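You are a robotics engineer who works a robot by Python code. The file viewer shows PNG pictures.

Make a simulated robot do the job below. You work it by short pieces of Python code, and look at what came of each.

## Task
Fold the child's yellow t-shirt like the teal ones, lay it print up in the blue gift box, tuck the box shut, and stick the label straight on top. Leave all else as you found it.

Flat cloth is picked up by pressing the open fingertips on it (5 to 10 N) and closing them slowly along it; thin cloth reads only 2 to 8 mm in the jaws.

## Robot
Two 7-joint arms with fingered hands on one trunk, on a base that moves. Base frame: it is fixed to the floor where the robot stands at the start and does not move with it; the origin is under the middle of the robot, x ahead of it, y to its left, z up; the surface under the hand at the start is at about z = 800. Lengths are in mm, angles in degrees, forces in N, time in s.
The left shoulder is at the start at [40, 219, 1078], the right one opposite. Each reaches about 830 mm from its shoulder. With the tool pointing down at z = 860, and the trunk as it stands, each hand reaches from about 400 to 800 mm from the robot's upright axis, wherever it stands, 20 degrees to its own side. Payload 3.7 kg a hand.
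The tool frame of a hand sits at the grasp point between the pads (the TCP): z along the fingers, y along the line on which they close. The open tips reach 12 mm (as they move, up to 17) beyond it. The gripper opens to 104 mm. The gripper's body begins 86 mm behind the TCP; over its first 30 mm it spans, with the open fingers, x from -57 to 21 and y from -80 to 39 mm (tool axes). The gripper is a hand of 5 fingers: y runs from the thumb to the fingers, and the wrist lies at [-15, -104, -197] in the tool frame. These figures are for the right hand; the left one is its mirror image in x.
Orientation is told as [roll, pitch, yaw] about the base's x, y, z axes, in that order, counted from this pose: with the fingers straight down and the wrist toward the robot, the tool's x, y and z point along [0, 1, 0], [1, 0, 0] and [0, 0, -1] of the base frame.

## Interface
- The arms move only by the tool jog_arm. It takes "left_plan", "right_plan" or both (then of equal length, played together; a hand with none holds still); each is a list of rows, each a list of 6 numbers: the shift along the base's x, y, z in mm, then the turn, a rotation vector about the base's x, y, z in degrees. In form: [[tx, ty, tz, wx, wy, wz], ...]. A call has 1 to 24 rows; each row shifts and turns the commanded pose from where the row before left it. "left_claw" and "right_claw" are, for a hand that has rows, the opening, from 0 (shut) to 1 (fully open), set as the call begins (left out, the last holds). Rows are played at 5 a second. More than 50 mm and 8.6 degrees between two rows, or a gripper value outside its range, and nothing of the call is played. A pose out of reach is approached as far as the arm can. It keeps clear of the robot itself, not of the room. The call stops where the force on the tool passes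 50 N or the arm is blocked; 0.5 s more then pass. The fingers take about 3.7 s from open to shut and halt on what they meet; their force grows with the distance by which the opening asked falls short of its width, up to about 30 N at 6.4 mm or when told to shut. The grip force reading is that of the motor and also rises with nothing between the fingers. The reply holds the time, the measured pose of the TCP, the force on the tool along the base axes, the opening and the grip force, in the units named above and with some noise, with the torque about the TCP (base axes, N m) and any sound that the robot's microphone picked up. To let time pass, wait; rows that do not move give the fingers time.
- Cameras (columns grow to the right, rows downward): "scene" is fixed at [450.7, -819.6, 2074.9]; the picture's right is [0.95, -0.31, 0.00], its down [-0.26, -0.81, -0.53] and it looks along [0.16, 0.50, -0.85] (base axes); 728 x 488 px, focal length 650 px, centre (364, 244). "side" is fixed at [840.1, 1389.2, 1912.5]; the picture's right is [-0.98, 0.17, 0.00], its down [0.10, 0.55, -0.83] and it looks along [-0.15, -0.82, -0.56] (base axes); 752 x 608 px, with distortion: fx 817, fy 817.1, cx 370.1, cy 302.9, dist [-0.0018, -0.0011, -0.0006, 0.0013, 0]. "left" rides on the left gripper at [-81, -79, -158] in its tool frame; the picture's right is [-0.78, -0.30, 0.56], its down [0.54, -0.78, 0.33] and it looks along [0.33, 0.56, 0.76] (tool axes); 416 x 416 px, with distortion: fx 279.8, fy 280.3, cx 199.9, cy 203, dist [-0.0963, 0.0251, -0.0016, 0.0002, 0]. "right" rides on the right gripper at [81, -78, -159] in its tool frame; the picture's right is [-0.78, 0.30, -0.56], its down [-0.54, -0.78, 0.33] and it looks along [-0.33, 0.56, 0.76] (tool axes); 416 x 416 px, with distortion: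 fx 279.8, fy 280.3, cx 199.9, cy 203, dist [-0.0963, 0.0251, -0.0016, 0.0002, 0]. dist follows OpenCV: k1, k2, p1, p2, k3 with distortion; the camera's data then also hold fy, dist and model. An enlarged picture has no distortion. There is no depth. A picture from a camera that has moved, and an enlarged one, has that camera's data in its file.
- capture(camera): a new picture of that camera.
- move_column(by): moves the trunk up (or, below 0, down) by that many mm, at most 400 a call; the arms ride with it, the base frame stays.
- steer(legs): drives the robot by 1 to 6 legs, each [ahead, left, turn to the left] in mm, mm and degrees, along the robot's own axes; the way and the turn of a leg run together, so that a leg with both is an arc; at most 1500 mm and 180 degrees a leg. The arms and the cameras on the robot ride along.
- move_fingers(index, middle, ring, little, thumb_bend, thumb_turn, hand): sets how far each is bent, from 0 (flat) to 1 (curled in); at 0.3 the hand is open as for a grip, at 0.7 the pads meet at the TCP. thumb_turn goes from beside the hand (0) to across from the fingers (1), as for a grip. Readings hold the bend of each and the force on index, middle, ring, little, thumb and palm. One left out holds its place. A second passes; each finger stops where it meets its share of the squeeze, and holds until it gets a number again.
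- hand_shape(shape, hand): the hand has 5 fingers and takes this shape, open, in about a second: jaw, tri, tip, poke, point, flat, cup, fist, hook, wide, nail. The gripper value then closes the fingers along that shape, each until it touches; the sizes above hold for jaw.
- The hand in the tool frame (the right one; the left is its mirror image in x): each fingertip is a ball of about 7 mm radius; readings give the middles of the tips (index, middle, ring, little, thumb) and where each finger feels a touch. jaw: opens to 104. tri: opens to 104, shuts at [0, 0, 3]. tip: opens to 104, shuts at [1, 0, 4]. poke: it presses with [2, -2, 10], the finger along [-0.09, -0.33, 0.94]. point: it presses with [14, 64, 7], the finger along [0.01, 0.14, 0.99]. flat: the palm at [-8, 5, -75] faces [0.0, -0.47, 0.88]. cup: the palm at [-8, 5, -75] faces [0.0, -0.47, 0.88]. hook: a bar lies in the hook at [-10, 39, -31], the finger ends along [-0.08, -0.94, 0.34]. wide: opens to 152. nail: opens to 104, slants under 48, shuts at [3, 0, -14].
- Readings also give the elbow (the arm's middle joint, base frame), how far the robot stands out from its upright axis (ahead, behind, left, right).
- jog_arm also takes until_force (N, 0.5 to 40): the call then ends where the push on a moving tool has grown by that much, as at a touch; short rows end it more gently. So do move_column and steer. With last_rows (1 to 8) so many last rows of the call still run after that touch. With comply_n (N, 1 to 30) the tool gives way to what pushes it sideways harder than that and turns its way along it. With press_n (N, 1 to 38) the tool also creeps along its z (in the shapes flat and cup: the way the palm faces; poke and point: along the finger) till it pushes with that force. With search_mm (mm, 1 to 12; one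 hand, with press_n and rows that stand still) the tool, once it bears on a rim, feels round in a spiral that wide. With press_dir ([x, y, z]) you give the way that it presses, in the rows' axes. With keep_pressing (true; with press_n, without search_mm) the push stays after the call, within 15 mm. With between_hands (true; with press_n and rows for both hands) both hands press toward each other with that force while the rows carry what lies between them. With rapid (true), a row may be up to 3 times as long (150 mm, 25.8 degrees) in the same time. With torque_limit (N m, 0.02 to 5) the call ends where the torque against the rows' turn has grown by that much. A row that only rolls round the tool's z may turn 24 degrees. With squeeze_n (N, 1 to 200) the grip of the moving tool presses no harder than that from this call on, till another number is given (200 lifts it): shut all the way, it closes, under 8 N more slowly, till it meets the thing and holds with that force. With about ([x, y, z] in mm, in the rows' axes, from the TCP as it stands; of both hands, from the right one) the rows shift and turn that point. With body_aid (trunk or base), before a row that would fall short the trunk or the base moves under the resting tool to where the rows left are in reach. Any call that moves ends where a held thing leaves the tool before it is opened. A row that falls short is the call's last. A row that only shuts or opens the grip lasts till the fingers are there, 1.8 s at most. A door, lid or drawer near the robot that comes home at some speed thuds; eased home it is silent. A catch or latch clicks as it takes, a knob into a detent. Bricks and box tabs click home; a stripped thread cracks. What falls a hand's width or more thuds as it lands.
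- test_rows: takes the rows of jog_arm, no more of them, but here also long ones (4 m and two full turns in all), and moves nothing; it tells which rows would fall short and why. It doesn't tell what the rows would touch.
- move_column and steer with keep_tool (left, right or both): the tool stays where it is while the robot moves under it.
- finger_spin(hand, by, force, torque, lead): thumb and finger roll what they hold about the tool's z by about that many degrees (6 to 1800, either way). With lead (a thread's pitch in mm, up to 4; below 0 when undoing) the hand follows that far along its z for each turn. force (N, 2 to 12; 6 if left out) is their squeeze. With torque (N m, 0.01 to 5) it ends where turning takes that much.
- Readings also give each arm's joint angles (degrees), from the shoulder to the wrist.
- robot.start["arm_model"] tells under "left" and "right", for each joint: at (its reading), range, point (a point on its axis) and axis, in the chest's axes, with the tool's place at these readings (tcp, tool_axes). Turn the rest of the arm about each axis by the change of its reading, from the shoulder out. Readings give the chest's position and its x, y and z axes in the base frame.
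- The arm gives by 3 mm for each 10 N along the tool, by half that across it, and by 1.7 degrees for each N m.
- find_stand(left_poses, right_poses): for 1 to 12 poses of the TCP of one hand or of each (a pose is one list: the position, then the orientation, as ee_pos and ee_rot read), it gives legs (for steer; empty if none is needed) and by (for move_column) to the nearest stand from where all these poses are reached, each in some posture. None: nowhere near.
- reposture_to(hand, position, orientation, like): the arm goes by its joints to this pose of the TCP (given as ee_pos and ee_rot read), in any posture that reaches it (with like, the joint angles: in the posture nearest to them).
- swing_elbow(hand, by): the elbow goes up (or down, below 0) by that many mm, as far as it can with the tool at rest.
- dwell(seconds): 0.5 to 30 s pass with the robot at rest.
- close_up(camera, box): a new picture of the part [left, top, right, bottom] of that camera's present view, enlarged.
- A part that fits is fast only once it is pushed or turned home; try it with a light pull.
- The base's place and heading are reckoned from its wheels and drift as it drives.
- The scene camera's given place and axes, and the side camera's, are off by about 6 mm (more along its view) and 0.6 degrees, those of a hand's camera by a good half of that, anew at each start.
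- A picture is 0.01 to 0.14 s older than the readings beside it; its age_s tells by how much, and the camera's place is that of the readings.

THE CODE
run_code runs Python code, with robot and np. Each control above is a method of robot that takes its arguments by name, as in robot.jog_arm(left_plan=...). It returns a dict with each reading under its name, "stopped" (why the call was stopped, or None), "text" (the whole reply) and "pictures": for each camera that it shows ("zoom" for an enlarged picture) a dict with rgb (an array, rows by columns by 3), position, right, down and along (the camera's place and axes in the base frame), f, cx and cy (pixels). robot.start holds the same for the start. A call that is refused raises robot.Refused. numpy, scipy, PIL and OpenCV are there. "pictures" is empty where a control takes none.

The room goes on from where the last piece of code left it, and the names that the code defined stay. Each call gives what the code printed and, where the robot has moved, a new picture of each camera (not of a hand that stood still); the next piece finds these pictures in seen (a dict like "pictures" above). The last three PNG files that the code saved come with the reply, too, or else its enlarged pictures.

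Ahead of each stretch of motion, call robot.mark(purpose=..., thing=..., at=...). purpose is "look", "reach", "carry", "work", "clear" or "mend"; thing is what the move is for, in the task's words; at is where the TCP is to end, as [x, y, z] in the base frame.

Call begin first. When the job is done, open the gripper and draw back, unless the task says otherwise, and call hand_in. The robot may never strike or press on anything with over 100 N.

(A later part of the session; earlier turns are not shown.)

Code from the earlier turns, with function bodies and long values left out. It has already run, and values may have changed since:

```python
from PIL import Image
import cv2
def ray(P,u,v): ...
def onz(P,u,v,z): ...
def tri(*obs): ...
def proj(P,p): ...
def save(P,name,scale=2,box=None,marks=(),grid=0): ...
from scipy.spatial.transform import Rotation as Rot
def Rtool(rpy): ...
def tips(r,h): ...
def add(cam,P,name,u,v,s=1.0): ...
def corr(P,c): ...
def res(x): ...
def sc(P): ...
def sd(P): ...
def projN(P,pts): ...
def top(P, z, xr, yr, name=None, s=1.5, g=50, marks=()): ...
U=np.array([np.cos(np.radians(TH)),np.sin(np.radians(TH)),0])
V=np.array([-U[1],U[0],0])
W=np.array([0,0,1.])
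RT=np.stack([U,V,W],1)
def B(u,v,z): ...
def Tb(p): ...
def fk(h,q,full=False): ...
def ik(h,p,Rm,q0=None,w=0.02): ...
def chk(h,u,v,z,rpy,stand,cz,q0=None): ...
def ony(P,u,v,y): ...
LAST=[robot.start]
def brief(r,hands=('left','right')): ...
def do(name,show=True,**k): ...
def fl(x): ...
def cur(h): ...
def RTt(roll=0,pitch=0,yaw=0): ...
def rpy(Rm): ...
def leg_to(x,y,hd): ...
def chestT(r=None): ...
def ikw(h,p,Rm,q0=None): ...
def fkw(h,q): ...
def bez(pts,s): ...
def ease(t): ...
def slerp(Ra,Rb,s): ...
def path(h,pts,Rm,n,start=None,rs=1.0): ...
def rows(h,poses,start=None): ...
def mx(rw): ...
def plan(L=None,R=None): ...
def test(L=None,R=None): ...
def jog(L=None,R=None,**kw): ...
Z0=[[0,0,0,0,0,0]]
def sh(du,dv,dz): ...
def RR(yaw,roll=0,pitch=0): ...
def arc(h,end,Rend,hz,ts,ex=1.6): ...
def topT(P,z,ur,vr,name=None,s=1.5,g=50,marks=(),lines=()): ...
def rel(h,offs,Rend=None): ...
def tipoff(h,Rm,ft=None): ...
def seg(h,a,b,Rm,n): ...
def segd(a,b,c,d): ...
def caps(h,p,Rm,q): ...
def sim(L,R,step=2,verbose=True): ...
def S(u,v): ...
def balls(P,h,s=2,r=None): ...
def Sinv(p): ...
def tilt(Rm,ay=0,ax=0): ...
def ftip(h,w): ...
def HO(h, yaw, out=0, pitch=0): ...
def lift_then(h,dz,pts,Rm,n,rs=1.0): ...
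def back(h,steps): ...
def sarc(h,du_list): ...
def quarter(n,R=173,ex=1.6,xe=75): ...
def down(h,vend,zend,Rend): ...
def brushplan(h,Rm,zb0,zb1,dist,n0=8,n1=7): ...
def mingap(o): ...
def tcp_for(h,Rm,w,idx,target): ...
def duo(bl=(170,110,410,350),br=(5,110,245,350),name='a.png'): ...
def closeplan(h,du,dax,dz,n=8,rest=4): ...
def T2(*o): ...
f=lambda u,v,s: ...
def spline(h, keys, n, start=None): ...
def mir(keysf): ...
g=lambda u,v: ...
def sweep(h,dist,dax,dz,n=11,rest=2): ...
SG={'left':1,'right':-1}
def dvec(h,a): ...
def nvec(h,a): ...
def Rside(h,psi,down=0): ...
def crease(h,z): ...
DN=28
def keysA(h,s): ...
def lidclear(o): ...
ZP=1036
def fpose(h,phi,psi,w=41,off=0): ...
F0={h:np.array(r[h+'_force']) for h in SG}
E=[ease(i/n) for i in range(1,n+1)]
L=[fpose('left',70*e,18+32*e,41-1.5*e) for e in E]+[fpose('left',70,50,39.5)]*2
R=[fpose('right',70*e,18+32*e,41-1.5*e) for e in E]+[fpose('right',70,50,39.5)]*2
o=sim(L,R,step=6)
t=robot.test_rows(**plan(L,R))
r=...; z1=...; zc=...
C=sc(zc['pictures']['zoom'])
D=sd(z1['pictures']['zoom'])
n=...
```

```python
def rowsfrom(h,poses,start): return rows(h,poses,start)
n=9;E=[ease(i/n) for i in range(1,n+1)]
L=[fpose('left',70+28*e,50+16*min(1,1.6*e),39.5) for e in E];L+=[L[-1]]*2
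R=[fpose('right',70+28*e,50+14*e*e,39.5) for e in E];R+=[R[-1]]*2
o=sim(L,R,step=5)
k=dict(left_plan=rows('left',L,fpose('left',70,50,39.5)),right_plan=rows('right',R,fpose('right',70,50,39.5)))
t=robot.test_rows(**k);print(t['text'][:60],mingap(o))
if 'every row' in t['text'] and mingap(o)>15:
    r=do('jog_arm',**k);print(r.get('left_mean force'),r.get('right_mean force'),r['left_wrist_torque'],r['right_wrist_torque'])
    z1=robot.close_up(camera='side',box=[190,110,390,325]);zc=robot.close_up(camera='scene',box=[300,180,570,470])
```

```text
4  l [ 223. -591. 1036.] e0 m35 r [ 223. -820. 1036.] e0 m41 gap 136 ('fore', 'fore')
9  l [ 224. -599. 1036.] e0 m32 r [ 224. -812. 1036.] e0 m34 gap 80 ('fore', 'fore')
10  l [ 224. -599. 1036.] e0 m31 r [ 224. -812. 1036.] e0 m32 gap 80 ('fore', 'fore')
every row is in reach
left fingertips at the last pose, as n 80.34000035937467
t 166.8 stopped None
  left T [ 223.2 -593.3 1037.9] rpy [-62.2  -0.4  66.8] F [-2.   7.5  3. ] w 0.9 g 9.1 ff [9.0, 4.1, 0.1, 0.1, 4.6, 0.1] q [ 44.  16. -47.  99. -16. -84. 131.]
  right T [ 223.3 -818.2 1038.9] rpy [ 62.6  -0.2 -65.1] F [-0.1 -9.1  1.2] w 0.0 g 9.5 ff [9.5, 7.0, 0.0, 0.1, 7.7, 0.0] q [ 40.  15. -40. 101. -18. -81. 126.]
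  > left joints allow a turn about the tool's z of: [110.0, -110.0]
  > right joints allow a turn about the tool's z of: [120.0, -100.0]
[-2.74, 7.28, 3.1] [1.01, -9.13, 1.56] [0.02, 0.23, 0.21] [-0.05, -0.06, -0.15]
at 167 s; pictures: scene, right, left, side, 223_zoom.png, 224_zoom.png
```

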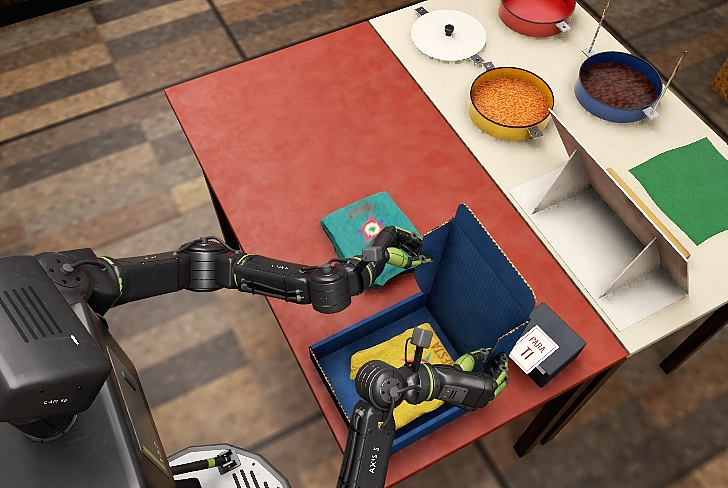

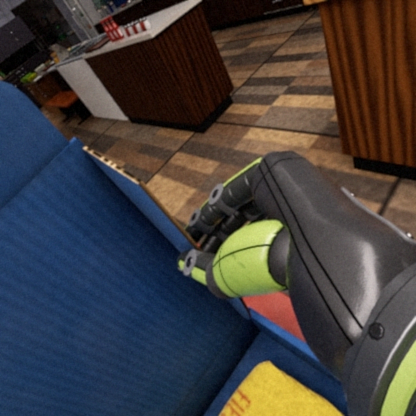

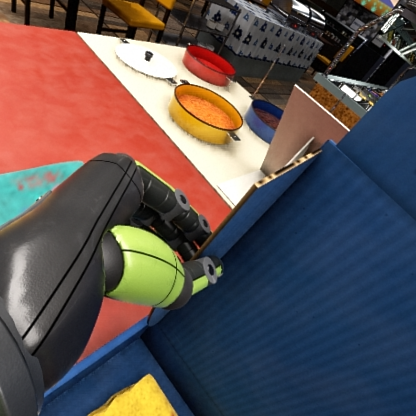

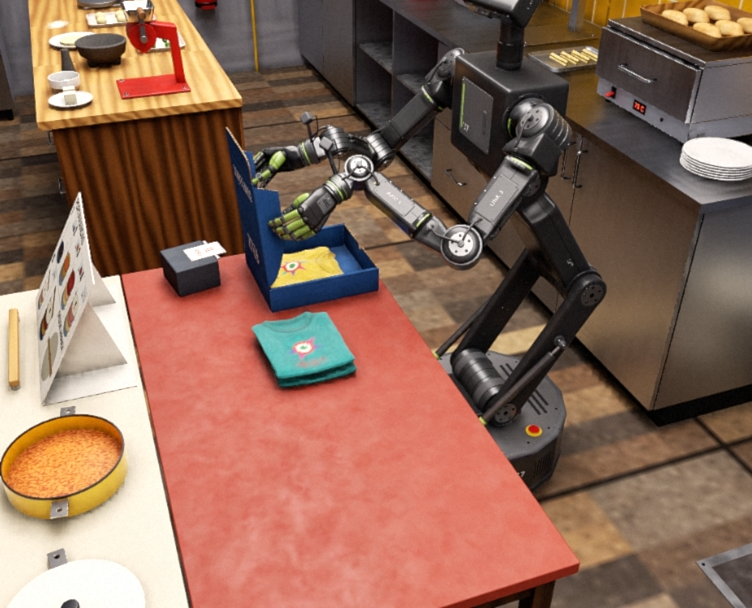

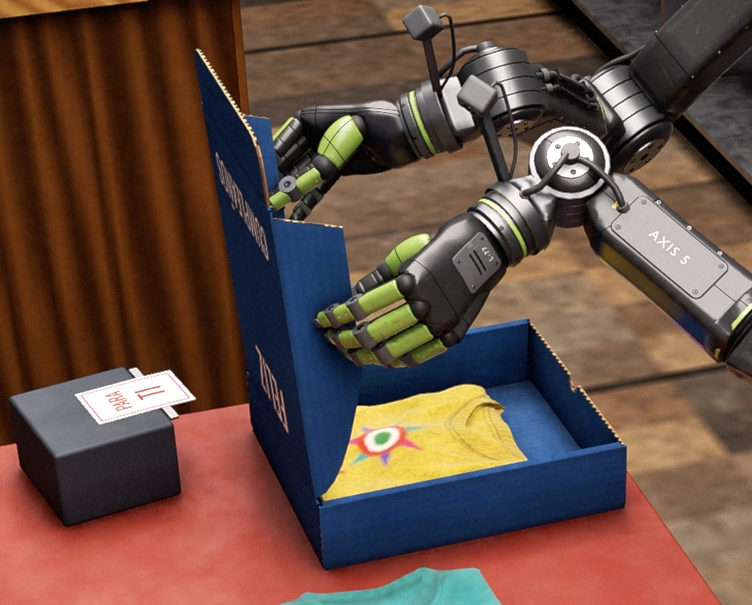

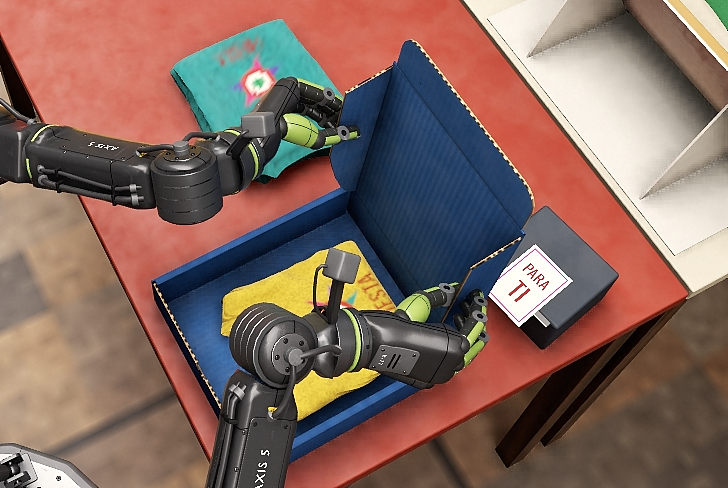

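```python
import inspect
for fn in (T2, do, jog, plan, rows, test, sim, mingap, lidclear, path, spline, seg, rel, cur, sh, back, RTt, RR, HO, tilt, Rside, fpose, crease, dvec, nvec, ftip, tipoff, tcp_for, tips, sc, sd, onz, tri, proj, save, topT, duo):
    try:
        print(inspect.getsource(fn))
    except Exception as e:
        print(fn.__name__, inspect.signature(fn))
```

```text
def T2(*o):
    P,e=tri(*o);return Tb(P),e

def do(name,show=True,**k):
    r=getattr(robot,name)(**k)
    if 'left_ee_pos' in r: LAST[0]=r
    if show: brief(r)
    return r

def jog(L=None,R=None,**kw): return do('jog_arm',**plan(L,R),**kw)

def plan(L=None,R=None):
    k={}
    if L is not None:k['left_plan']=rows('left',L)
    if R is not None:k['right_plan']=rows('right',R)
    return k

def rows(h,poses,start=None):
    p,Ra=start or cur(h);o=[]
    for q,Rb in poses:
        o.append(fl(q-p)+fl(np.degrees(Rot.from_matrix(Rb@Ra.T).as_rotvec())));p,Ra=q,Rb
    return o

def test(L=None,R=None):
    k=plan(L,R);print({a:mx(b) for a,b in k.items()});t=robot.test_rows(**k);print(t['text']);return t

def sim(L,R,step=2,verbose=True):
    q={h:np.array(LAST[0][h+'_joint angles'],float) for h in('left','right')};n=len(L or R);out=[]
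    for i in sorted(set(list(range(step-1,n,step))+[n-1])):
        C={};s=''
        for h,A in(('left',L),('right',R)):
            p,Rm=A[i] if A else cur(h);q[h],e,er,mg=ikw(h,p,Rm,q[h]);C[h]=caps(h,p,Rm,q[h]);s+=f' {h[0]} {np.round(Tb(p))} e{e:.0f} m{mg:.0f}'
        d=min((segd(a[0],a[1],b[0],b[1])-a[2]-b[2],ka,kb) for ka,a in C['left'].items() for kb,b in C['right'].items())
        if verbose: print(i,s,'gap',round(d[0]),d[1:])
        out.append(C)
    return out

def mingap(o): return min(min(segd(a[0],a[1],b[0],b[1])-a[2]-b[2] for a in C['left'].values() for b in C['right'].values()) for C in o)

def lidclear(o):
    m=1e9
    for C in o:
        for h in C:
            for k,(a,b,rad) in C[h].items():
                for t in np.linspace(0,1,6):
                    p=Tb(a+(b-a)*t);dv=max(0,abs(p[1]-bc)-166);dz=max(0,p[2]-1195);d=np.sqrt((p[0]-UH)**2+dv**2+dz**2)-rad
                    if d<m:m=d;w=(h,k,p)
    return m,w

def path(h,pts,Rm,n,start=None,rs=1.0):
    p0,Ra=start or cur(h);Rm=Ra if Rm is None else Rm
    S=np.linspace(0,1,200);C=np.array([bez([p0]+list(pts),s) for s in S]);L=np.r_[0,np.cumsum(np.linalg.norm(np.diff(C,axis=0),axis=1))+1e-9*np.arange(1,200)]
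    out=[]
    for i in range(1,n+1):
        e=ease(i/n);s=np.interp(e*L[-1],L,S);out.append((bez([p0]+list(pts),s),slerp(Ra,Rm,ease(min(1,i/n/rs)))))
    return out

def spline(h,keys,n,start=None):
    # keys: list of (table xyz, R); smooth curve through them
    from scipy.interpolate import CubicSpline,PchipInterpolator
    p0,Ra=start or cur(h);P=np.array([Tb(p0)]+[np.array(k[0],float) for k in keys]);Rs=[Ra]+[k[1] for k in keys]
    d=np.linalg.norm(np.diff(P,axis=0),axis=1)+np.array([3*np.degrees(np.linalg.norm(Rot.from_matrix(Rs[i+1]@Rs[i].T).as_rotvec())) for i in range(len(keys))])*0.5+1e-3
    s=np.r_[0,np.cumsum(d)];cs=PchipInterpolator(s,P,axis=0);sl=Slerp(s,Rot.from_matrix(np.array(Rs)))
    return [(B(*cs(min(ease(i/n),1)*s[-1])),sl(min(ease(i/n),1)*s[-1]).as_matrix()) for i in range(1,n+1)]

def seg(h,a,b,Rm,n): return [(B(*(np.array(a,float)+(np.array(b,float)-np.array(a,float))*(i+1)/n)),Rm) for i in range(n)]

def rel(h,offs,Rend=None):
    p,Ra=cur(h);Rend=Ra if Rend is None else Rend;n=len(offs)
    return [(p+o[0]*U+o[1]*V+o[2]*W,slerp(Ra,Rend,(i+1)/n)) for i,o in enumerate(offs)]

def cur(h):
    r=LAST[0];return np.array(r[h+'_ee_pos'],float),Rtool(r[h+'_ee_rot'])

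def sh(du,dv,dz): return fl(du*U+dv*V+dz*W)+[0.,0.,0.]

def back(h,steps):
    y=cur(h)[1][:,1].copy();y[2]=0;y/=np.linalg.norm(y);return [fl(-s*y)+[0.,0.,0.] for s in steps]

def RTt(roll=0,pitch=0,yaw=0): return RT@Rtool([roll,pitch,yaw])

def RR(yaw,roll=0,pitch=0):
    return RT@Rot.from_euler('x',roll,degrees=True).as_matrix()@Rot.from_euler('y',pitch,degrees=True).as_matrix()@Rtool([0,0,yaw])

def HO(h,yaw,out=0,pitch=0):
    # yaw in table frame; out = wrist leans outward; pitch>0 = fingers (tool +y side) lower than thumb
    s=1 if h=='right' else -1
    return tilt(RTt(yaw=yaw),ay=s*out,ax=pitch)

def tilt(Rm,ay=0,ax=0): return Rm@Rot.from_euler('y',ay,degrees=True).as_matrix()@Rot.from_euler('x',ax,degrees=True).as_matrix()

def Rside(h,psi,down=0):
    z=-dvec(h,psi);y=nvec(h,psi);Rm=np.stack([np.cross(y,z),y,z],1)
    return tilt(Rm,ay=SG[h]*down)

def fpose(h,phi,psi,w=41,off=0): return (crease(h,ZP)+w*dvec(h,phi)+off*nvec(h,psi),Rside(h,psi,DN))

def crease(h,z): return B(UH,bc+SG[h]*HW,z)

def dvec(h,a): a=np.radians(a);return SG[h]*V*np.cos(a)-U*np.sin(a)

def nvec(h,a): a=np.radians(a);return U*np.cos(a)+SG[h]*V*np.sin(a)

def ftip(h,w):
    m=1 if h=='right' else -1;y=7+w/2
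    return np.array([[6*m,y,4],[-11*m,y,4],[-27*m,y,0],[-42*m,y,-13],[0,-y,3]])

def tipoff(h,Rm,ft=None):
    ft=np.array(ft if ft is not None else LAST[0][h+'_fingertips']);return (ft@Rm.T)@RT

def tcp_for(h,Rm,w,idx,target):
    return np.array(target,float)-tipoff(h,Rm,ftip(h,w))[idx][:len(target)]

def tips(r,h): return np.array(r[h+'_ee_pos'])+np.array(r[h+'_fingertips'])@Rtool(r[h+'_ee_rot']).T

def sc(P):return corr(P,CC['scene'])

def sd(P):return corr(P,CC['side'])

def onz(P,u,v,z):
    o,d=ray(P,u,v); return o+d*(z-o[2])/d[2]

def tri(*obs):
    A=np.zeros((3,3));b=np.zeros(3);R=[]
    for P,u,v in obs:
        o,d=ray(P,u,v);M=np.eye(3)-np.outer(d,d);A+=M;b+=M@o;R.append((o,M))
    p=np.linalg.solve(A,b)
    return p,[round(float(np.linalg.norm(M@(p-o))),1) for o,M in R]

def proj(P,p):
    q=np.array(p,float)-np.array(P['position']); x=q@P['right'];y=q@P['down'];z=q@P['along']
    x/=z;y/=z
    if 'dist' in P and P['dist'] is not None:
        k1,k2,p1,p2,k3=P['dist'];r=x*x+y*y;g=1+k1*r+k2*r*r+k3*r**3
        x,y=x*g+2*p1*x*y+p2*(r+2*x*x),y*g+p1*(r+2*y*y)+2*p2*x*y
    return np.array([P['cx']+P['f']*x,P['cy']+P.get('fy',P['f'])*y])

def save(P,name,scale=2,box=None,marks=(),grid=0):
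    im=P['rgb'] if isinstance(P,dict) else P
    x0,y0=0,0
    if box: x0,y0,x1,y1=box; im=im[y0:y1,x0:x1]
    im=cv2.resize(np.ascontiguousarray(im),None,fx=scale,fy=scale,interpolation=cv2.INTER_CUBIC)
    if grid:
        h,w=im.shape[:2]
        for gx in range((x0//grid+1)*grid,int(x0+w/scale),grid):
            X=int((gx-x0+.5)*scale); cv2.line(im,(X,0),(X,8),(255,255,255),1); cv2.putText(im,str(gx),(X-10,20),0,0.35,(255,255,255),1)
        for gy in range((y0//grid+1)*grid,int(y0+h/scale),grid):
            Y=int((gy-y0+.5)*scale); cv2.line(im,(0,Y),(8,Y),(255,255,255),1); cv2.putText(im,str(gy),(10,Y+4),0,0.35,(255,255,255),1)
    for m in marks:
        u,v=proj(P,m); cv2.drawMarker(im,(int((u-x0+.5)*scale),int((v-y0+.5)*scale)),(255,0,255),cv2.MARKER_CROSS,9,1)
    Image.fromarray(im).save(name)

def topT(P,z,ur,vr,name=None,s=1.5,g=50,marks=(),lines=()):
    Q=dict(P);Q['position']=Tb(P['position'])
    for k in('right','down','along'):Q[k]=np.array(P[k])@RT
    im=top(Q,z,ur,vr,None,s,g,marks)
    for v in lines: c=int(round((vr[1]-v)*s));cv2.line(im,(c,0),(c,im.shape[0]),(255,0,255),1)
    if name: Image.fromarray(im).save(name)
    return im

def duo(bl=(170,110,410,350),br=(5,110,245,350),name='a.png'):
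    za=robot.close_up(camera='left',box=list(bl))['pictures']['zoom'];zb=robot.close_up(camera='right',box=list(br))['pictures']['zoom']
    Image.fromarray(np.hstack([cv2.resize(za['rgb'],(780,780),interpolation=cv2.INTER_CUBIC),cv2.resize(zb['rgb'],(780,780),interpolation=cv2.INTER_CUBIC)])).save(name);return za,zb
at 167 s; pictures: none, as the robot has not moved
```

```python
for nm,(a,b) in dict(frontL=((152,282),(626,444)),backL=((347,188),(320,502)),lidL=((397,63),(274,218)),flapL=((345,91),(342,226))).items():
    print(nm,T2((sc(zc),*a),(sd(z1),*b)))
for nm,px,z in (('frontR',(528,320),867),('botB',(326,570),803),('botF',(625,505),803)):
    print(nm,Tb(onz(sd(z1),*px,z)))
S1=robot.capture(camera='side')['pictures']['side'];S2=robot.capture(camera='scene')['pictures']['scene']
save(z1,'a.png',1.5);save(zc,'b.png',1.5)
L1=robot.capture(camera='left')['pictures']['left'];R1=robot.capture(camera='right')['pictures']['right']
Image.fromarray(cv2.resize(np.hstack([L1['rgb'],R1['rgb']]),None,fx=1.8,fy=1.8,interpolation=cv2.INTER_CUBIC)).save('c.png')
print(z1['rgb'].shape,zc['rgb'].shape)
```

```text
Traceback (most recent call last):
  File "code86", line 3, in <module>
    print(nm,T2((sc(zc),*a),(sd(z1),*b)))
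                 ~~^^^^
  File "code7", line 44, in sc
    def sc(P):return corr(P,CC['scene'])
                     ~~~~^^^^^^^^^^^^^^^
  File "code7", line 20, in corr
    Q['position']=np.array(P['position'])+c[:3]
                           ~^^^^^^^^^^^^
KeyError: 'position'
at 167 s; pictures: none, as the robot has not moved
```

```python
print(type(zc),list(zc.keys())[:10],type(z1),list(z1.keys())[:10])
z1=robot.close_up(camera='side',box=[190,110,390,325])['pictures']['zoom']
zc=robot.close_up(camera='scene',box=[300,180,570,470])['pictures']['zoom']
print(z1['rgb'].shape,zc['rgb'].shape)
save(z1,'a.png',1.5,grid=50);save(zc,'b.png',1.5,grid=50)
L1=robot.capture(camera='left')['pictures']['left'];R1=robot.capture(camera='right')['pictures']['right']
Image.fromarray(cv2.resize(np.hstack([L1['rgb'],R1['rgb']]),None,fx=1.8,fy=1.8,interpolation=cv2.INTER_CUBIC)).save('c.png')
```

```text
<class 'dict'> ['stopped', 'text', '1.68 times; it has an f, cx and cy of its own', 'pictures'] <class 'dict'> ['stopped', 'text', '2.81 times; it has an f, cx and cy of its own', 'pictures']
(605, 752, 3) (488, 728, 3)
at 167 s; pictures: a.png, b.png, c.png
```

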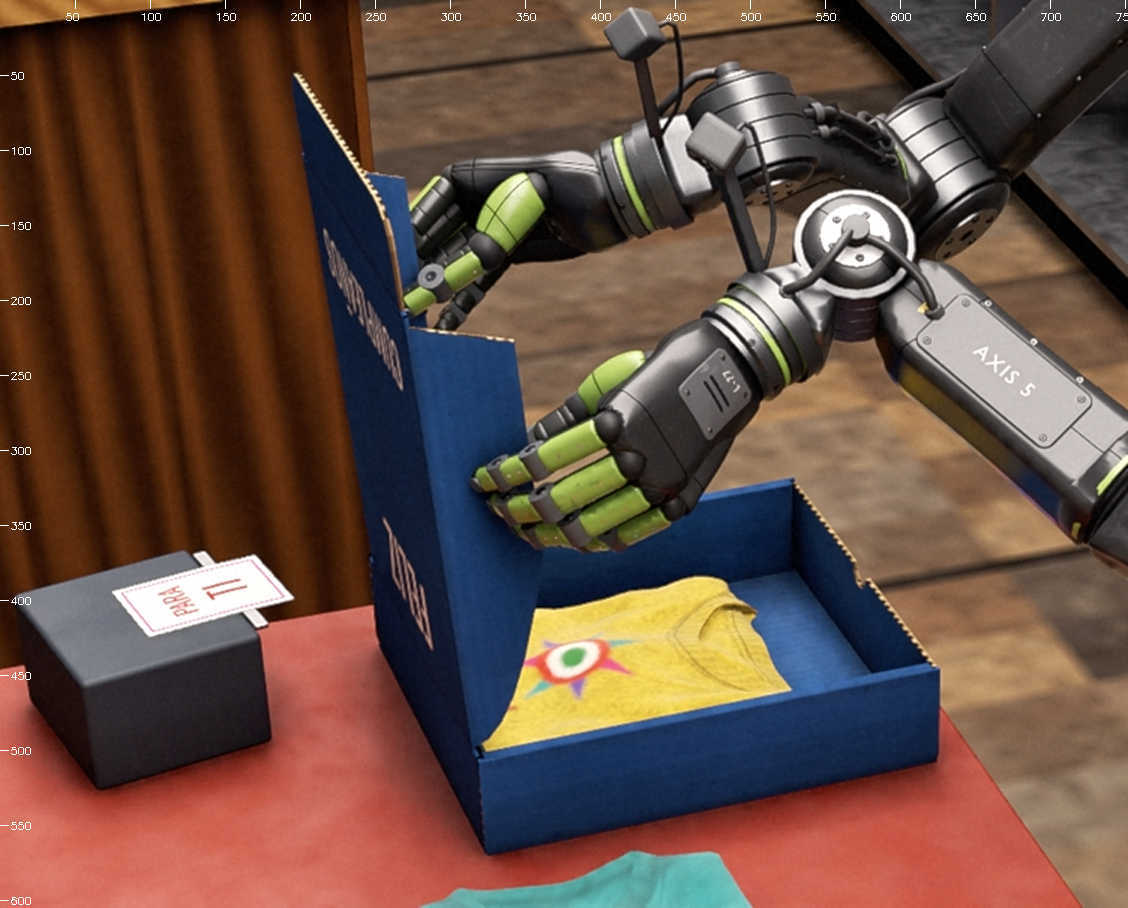

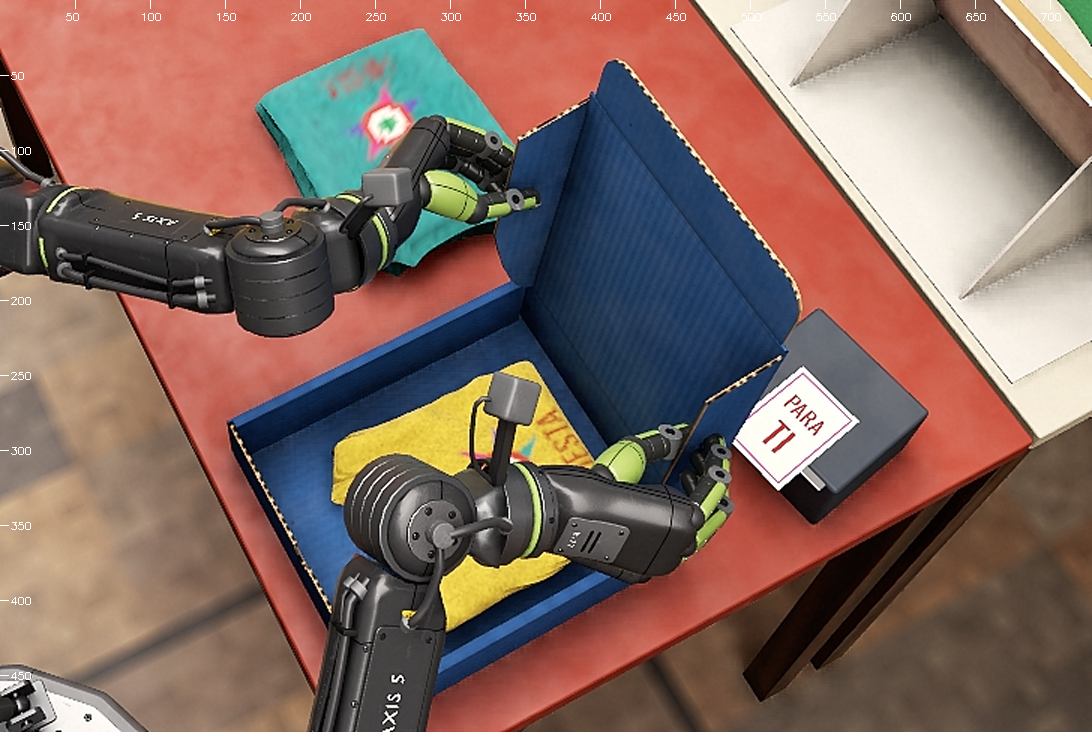

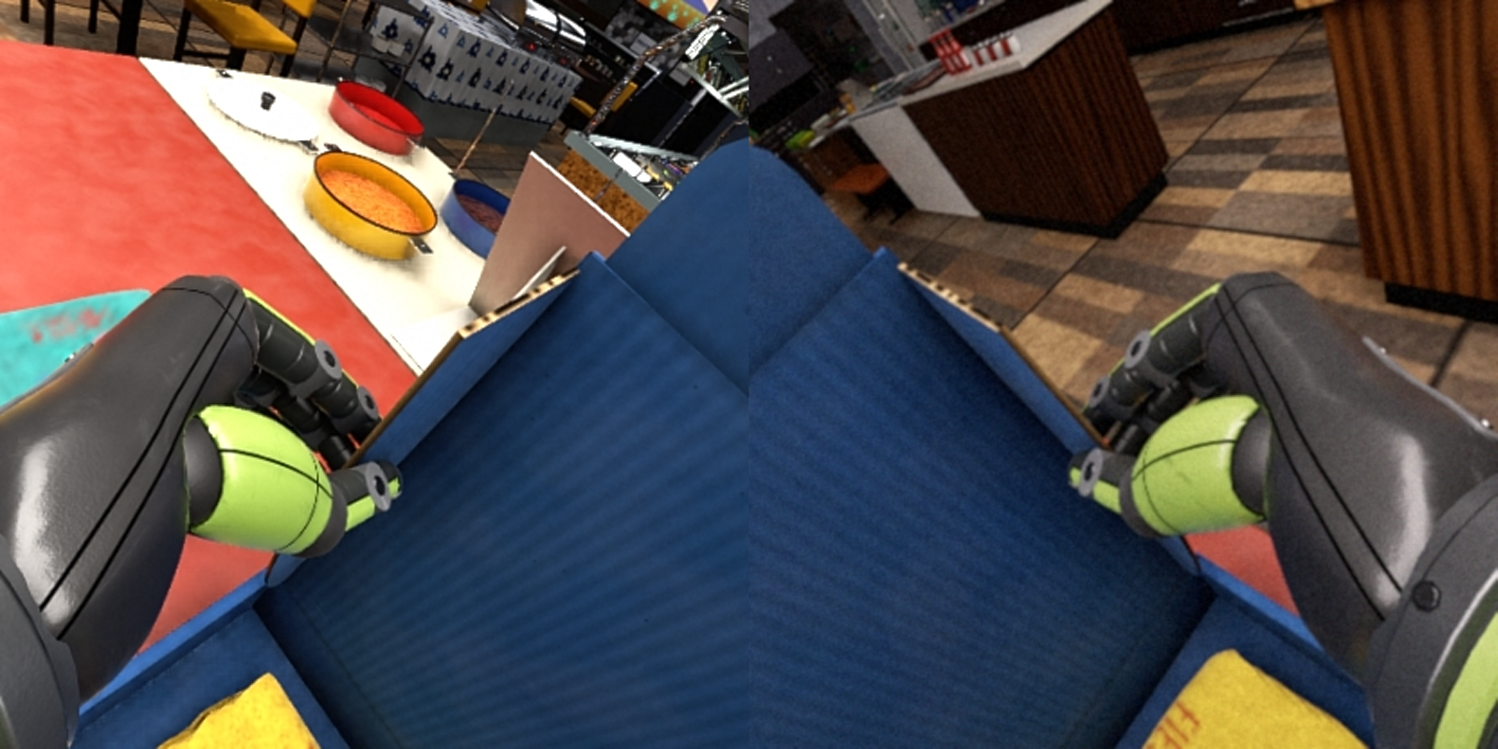

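```python
for nm,(a,b) in dict(frontL=((152,282),(626,444)),backL=((347,188),(320,502)),lidL=((397,63),(274,218)),flapL=((345,91),(342,226)),flapR=((471,268),(269,118))).items():
    print(nm,T2((sc(zc),*a),(sd(z1),*b)))
for nm,px,z in (('frontR',(528,320),867),('botB',(326,570),803),('botF',(625,505),803),('botBR',(252,432),803)):
    print(nm,Tb(onz(sd(z1),*px,z)))
for nm,(a,b) in dict(farL=((536,245),(102,422)),farR=((572,281),(75,395)),nearL=((490,292),(195,399)),nearR=((522,326),(170,370))).items():
    print(nm,Tb(onz(sc(zc),*a,878)),Tb(onz(sd(z1),*b,878)),T2((sc(zc),*a),(sd(z1),*b)))
print(LAST[0]['text'])
```

```text
frontL (array([ -29.5, -591.1,  866.6]), [0.3, 0.3])
backL (array([ 242.4, -588.4,  867. ]), [3.0, 3.0])
lidL (array([ 265.4, -593.7, 1131.4]), [3.1, 3.1])
flapL (array([ 209.3, -591.5, 1115.5]), [0.4, 0.4])
flapR (array([ 215.1, -819.3, 1114.5]), [0.1, 0.1])
frontR [ -20.2 -835.4  867. ]
botB [ 246.1 -582.6  803. ]
botF [ -28.8 -591.7  803. ]
botBR [ 254.9 -827.7  803. ]
farL [ 399.  -762.6  878. ] [ 396.4 -764.5  878. ] (array([ 397.4, -762.9,  879.4]), [0.9, 0.9])
farR [ 409.6 -820.3  878. ] [ 411.1 -819.8  878. ] (array([ 410.5, -820.3,  877.4]), [0.6, 0.6])
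nearL [ 315.5 -787.6  878. ] [ 311.7 -776.4  878. ] (array([ 313.6, -785.8,  874.2]), [3.4, 3.4])
nearR [ 324.7 -839.3  878. ] [ 322.5 -835.9  878. ] (array([ 323.5, -838.8,  877.1]), [1.5, 1.5])
time: 166.8
left_ee_pos: [766.6, -257.1, 1037.9]
left_ee_rot: [-62.2, -0.4, 76.5]
left_force: [-3.2, 7.1, 3.0]
left_mean force: [-2.74, 7.28, 3.1]
left_wrist_torque: [0.02, 0.23, 0.21]
left_gripper_width: 0.9
left_grip_force: 9.1
left_shape: jaw
left_bend: [0.7, 0.71, 0.7, 0.72, 0.69, 1.0]
left_finger forces: [9.0, 4.1, 0.1, 0.1, 4.6, 0.1]
left_fingertips: [[-5.6, 6.3, 4.6], [10.8, 4.9, 4.0], [26.4, 7.8, -0.3], [42.0, 4.4, -13.4], [-1.6, -7.9, 2.7]]
left_touch: [[-7.1, 2.8, 5.5], [8.9, 1.4, 6.9], -, -, [-0.5, -3.1, -0.7]]
left_joint angles: [44.4, 16.4, -46.7, 99.3, -16.5, -84.2, 131.2]
left_elbow: [361.9, -137.9, 1000.9]
right_ee_pos: [804.4, -478.8, 1038.9]
right_ee_rot: [62.6, -0.2, -55.4]
right_force: [1.4, -9.0, 1.2]
right_mean force: [1.01, -9.13, 1.56]
right_wrist_torque: [-0.05, -0.06, -0.15]
right_gripper_width: 0.0
right_grip_force: 9.5
right_shape: jaw
right_bend: [0.68, 0.69, 0.69, 0.71, 0.7, 1.0]
right_finger forces: [9.5, 7.0, 0.0, 0.1, 7.7, 0.0]
right_fingertips: [[5.6, 9.7, 3.7], [-10.8, 8.5, 4.5], [-27.0, 9.0, -1.8], [-42.6, 3.9, -11.9], [1.1, -6.2, 3.1]]
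right_touch: [[7.2, 5.8, 5.7], [-8.4, 4.4, 10.1], -, -, [-0.2, -3.3, -5.0]]
right_joint angles: [40.1, 15.2, -40.3, 101.1, -18.2, -81.2, 125.7]
right_elbow: [450.1, -715.9, 985.1]
left joints allow a turn about the tool's z of: [110.0, -110.0]
right joints allow a turn about the tool's z of: [120.0, -100.0]
trunk travel left (down, up): [-449.0, 23.0]
robot x, y, heading: [152.4, -477.8, 10.2]
stands out: [660.0, 310.0, 370.0, 360.0]
chest position: [154.9, -474.5, 1211.3]
chest axes: [[0.9845, 0.1751, -0.0023], [-0.1752, 0.9845, 0.0001], [0.0023, 0.0003, 1.0]]
at 167 s; pictures: none, as the robot has not moved
```

```python
robot.mark(purpose="clear",thing="side flaps of the blue gift box",at=fl(cur('right')[0]))
print(Z0)
r=do('jog_arm',left_plan=Z0*3,right_plan=Z0*3,left_claw=0.55,right_claw=0.55)
z1=robot.close_up(camera='side',box=[190,110,390,325])['pictures']['zoom']
zc=robot.close_up(camera='scene',box=[300,180,570,470])['pictures']['zoom']
save(z1,'a.png',1.5,grid=50);save(zc,'b.png',1.5,grid=50)
```

```text
[[0, 0, 0, 0, 0, 0]]
t 168.8 stopped None
  left T [ 223.5 -599.3 1036.6] rpy [-62.   -0.2  65.8] F [-1.5 -0.6  1.8] w 57.0 g 0.2 ff [0.0, 0.0, 0.0, 0.2, 0.1, 0.0] q [ 44.  16. -47.  99. -16. -84. 131.]
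  right T [ 223.3 -812.1 1036.6] rpy [ 62.4   0.  -64. ] F [-0.3 -1.1  0. ] w 58.5 g 0.1 ff [0.0, 0.2, 0.7, 0.0, 0.1, 0.0] q [ 40.  15. -41. 101. -18. -81. 125.]
  > left joints allow a turn about the tool's z of: [110.0, -110.0]
  > right joints allow a turn about the tool's z of: [120.0, -100.0]
at 169 s; pictures: scene, right, left, side, a.png, b.png
```

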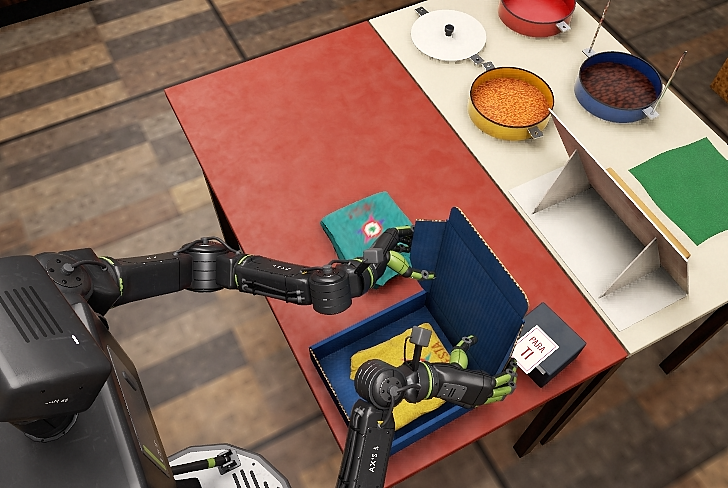

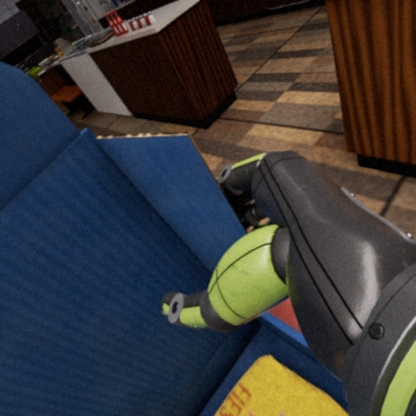

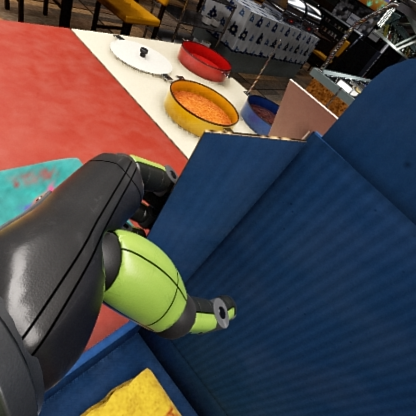

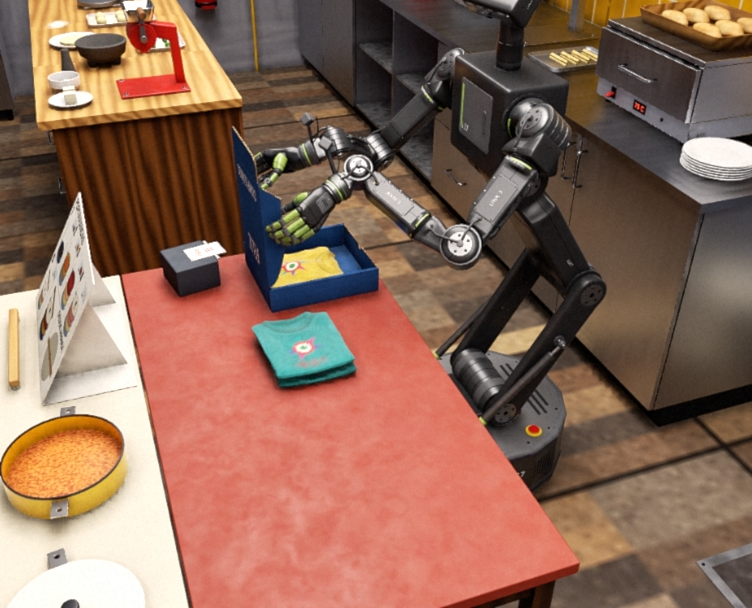

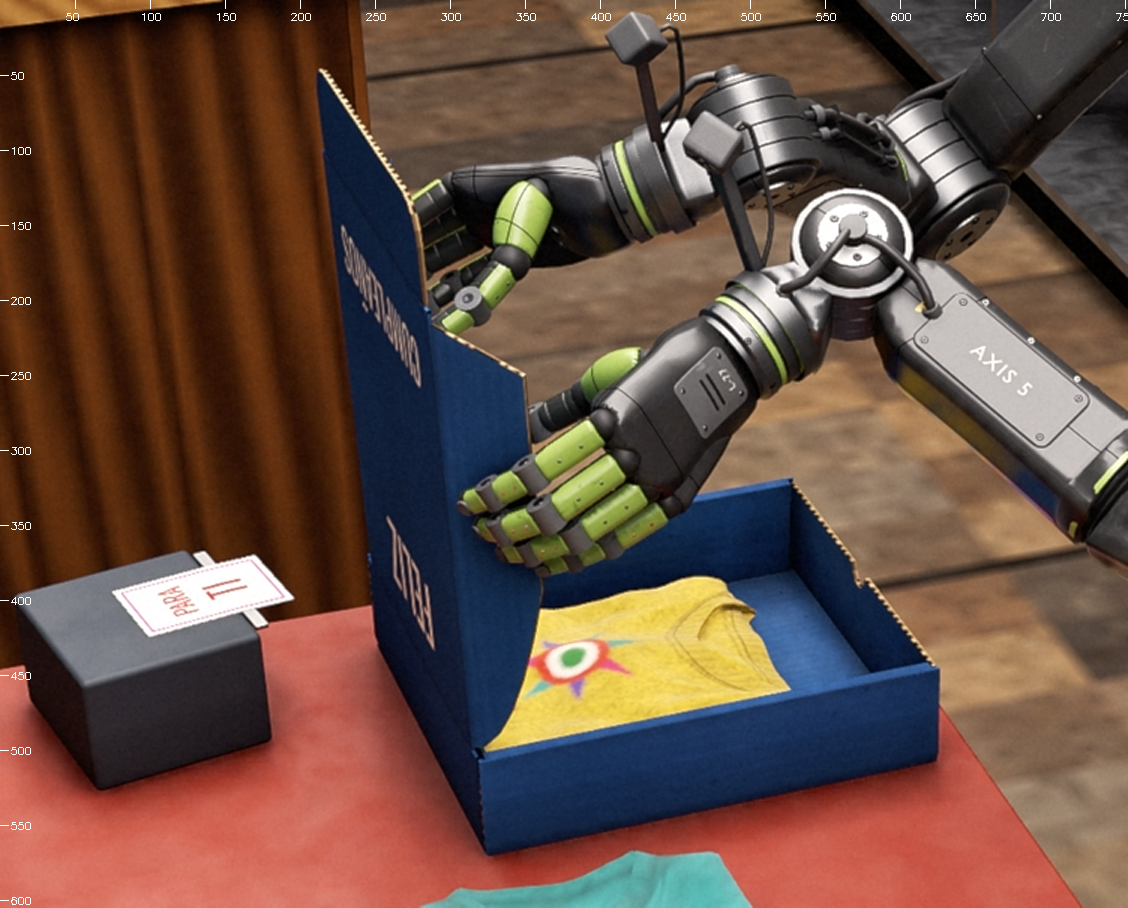

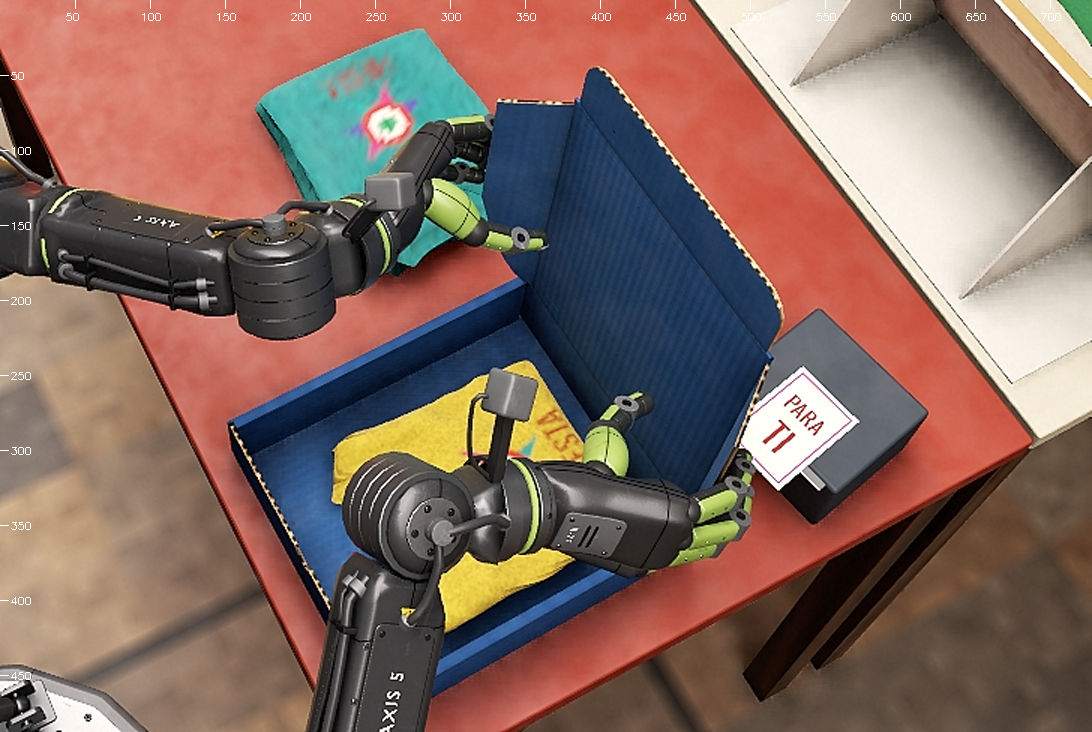

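```python
pts=dict(lidL=((385,69),(287,216)),flapL=((331,100),(350,250)),tuckTopL=((399,46),(274,133)),tuckTopR=((518,200),(214,46)),backL=((349,188),(320,502)))
for nm,(a,b) in pts.items():
    print(nm,T2((sc(zc),*a),(sd(z1),*b)))
print('lidR',Tb(onz(sc(zc),515,237,1132)),Tb(onz(sd(z1),216,100,1132)))
print('flapR',Tb(onz(sc(zc),493,293,1112)))
for h in('left','right'): print(h,np.round([Tb(p) for p in tips(LAST[0],h)],1),LAST[0][h+'_touch'])
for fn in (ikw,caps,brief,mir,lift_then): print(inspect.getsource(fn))
```

```text
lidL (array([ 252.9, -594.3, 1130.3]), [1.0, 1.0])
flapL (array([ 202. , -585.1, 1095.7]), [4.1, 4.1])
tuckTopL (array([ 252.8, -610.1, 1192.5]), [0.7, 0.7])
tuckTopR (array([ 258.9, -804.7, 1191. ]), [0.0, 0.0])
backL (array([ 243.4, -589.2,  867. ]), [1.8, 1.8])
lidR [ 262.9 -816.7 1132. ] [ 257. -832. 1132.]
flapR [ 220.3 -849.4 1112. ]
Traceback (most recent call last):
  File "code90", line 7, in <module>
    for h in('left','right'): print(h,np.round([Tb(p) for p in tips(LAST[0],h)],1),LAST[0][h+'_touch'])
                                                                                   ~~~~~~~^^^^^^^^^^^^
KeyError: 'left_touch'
at 169 s; pictures: none, as the robot has not moved
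```

```python
print(T2((sc(zc),331,67),(sd(z1),350,250)))
for h in('left','right'): print(h,np.round([Tb(p) for p in tips(LAST[0],h)],1))
print(robot.start['arm_model']['right'])
```

```text
(array([ 212.6, -556.3, 1111.8]), [0.1, 0.1])
left [[ 244.  -569.  1040.3]
 [ 237.3 -565.8 1025. ]
 [ 226.9 -560.  1013.5]
 [ 210.8 -551.7 1004.7]
 [ 210.8 -633.9 1035. ]]
right [[ 244.1 -841.4 1041.1]
 [ 237.5 -845.3 1024.9]
 [ 228.5 -850.9 1012.5]
 [ 213.2 -858.9 1004.9]
 [ 208.9 -778.1 1035.4]]
{'at': [86.33, 31.07, -62.55, 104.32, -122.9, 100.68, -118.01], 'range': [[-66.0, 170.0], [-23.0, 147.0], [-147.0, 147.0], [2.0, 144.0], [-164.0, 164.0], [-115.0, 115.0], [-172.0, 172.0]], 'point': [[37.6, -151.4, 0.6], [37.6, -219.9, 0.5], [119.0, -269.0, -4.5], [318.5, -368.3, -7.7], [361.8, -293.6, 33.9], [413.3, -121.7, 119.9], [446.8, -121.7, 76.3]], 'axis': [[0.0, -1.0, -0.0007], [-0.0618, 0.0007, -0.9981], [0.8549, -0.516, -0.0533], [-0.1826, -0.3955, 0.9002], [0.259, 0.8639, 0.432], [-0.6971, 0.4768, -0.5354], [0.6089, -0.0004, -0.7932]], 'slides': [False, False, False, False, False, False, False], 'tcp': [519.6, -106.5, -76.4], 'tool_axes': [[0.0068, 1.0, 0.0046], [0.9999, -0.0068, 0.0089], [0.009, 0.0046, -0.9999]]}
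at 169 s; pictures: none, as the robot has not moved
```

```python
def setbox(u,v,yaw):
    global BO,Ub,Vb,BY
    BO=B(u,v,867);BY=yaw;a=np.radians(yaw);Ub=U*np.cos(a)+V*np.sin(a);Vb=-U*np.sin(a)+V*np.cos(a)
setbox(248.7,-708,2.0)
def LP(th,s,n,v):
    t=np.radians(th);return BO+s*(-np.cos(t)*Ub+np.sin(t)*W)+n*(np.sin(t)*Ub+np.cos(t)*W)+v*Vb
SL=268.5
def rotv(a): return Rot.from_rotvec(Vb*np.radians(a)).as_matrix()
def tpose(phi,psi,v=-62,w=44,th=91.3,dz=0):
    f_=np.radians(phi);return (LP(th,SL+w*np.cos(f_),-w*np.sin(f_),v)-dz*W, rotv(-psi)@RTt(yaw=BY))
# panel sample points
def panels(th,fl_,fr_,ft):
    P=[]
    for s in np.arange(0,270,6):
        for v in np.arange(-112,113,6): P.append(LP(th,s,0,v))
    for sg,a in((1,fl_),(-1,fr_)):
        a=np.radians(a)
        for w in np.arange(0,55,4.5):
            for s in np.arange(115*(w/54)**2,264-20*w/54,4): P.append(LP(th,s,-w*np.sin(a),sg*(111.7+w*np.cos(a))))
    a=np.radians(ft)
    for w in np.arange(0,58,4.75):
        for v in np.arange(-108,109,4): P.append(LP(th,SL+w*np.cos(a),-w*np.sin(a),v))
    return np.array(P)
def handcaps(h,p,Rm,ys):
    m=1 if h=='right' else -1;T=lambda x,y,z:p+Rm@np.array([m*x,y,z]);C={}
    for i,(x,z) in enumerate(((6,6),(-11,6),(-27,2),(-42,-13))):
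        y=ys[i];yp=0.55*y+30
        C[f'f{i}']=(T(x,y,z),T(x*1.1,yp,z-42),8);C[f'p{i}']=(T(x*1.1,yp,z-42),T(x*1.1,25,-85),10)
    y=ys[4];C['t1']=(T(0,-y,4),T(2,-(0.6*y+26),-40),8.5);C['t2']=(T(2,-(0.6*y+26),-45),T(0,-45,-95),16)
    C['palm']=(T(-15,10,-105),T(-15,-70,-160),36)
    return C
def hclear(h,p,Rm,ys,P):
    o=[]
    for k,(a,b,r_) in handcaps(h,p,Rm,ys).items():
        d=b-a;t=np.clip((P-a)@d/(d@d),0,1);o.append((round(float(np.linalg.norm(P-a-t[:,None]*d,axis=1).min()-r_-1.5),1),k))
    return min(o)
p0,R0=tpose(0,8);print(Tb(p0),np.round(R0.T@RT,2))
RA=spline('right',[((220,-818,1110),HO('right',-55,52)),((240,-826,1176),HO('right',-25,25)),(Tb(p0),R0)],14)
PP=panels(91.3,45,51,0)
for i,(p,Rm) in enumerate(RA): print(i,np.round(Tb(p)),hclear('right',p,Rm,[46]*5,PP))
o=sim(None,RA)
phis=[128*ease(i/18) for i in range(1,19)]
RB=[tpose(f_,8+f_*90/128,dz=2.5*min(1,f_/10)) for f_ in phis]
o=sim(None,RA+RB,step=2)
test(None,RA)
```

```text
[ 257.9 -769.7 1179.4] [[-0.   1.   0. ]
 [ 1.   0.   0.1]
 [ 0.1  0.  -1. ]]
0 [ 222. -813. 1047.] (3.9, 'f3')
1 [ 221. -814. 1062.] (5.6, 'f2')
2 [ 220. -815. 1080.] (6.5, 'f2')
3 [ 220. -817. 1099.] (8.0, 'f2')
4 [ 220. -819. 1118.] (10.7, 'f2')
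5 [ 224. -821. 1138.] (16.6, 'f1')
6 [ 229. -824. 1158.] (22.4, 'f0')
7 [ 236. -826. 1172.] (23.6, 'f0')
8 [ 241. -826. 1176.] (24.8, 'f0')
9 [ 246. -818. 1178.] (24.2, 'f0')
10 [ 250. -805. 1179.] (25.8, 'f1')
11 [ 253. -791. 1179.] (28.5, 'f2')
12 [ 256. -778. 1179.] (30.8, 'f3')
13 [ 258. -770. 1179.] (34.4, 'f3')
1  l [ 224. -599. 1037.] e0 m33 r [ 221. -814. 1062.] e0 m32 gap 94 ('fore', 'fore')
3  l [ 224. -599. 1037.] e0 m32 r [ 220. -817. 1099.] e0 m26 gap 124 ('fore', 'fore')
5  l [ 224. -599. 1037.] e0 m31 r [ 224. -821. 1138.] e0 m22 gap 157 ('cam', 'thumb')
7  l [ 224. -599. 1037.] e0 m29 r [ 236. -826. 1172.] e0 m23 gap 174 ('cam', 'thumb')
9  l [ 224. -599. 1037.] e0 m29 r [ 246. -818. 1178.] e0 m28 gap 175 ('cam', 'cam')
11  l [ 224. -599. 1037.] e0 m28 r [ 253. -791. 1179.] e0 m32 gap 139 ('cam', 'cam')
13  l [ 224. -599. 1037.] e0 m28 r [ 258. -770. 1179.] e0 m35 gap 117 ('cam', 'cam')
1  l [ 224. -599. 1037.] e0 m33 r [ 221. -814. 1062.] e0 m32 gap 94 ('fore', 'fore')
3  l [ 224. -599. 1037.] e0 m32 r [ 220. -817. 1099.] e0 m26 gap 124 ('fore', 'fore')
5  l [ 224. -599. 1037.] e0 m31 r [ 224. -821. 1138.] e0 m22 gap 157 ('cam', 'thumb')
7  l [ 224. -599. 1037.] e0 m29 r [ 236. -826. 1172.] e0 m23 gap 174 ('cam', 'thumb')
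9  l [ 224. -599. 1037.] e0 m29 r [ 246. -818. 1178.] e0 m28 gap 175 ('cam', 'cam')
11  l [ 224. -599. 1037.] e0 m28 r [ 253. -791. 1179.] e0 m32 gap 139 ('cam', 'cam')
13  l [ 224. -599. 1037.] e0 m28 r [ 258. -770. 1179.] e0 m35 gap 117 ('cam', 'cam')
15  l [ 224. -599. 1037.] e0 m28 r [ 252. -770. 1177.] e0 m37 gap 101 ('cam', 'cam')
17  l [ 224. -599. 1037.] e0 m28 r [ 243. -770. 1174.] e0 m40 gap 77 ('cam', 'cam')
19  l [ 224. -599. 1037.] e0 m28 r [ 232. -771. 1169.] e0 m41 gap 53 ('cam', 'cam')
21  l [ 224. -599. 1037.] e0 m28 r [ 222. -771. 1159.] e0 m40 gap 38 ('cam', 'cam')
23  l [ 224. -599. 1037.] e0 m28 r [ 215. -771. 1146.] e0 m37 gap 17 ('fore', 'cam')
25  l [ 224. -599. 1037.] e0 m28 r [ 213. -771. 1133.] e0 m41 gap 6 ('fore', 'cam')
27  l [ 224. -599. 1037.] e0 m28 r [ 215. -771. 1121.] e0 m43 gap 25 ('fore', 'cam')
29  l [ 224. -599. 1037.] e0 m28 r [ 218. -771. 1112.] e0 m41 gap 50 ('palm', 'cam')
31  l [ 224. -599. 1037.] e0 m28 r [ 222. -771. 1107.] e0 m40 gap 63 ('palm', 'cam')
{'right_plan': (np.float64(21.0), np.float64(9.8))}
every row is in reach
right fingertips at the last pose, as now bent (base frame): [[865.0, -412.0, 1180.0], [868.0, -429.0, 1180.0], [872.0, -445.0, 1185.0], [874.0, -459.0, 1197.0], [795.0, -433.0, 1171.0]]
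at 169 s; pictures: scene, side
```

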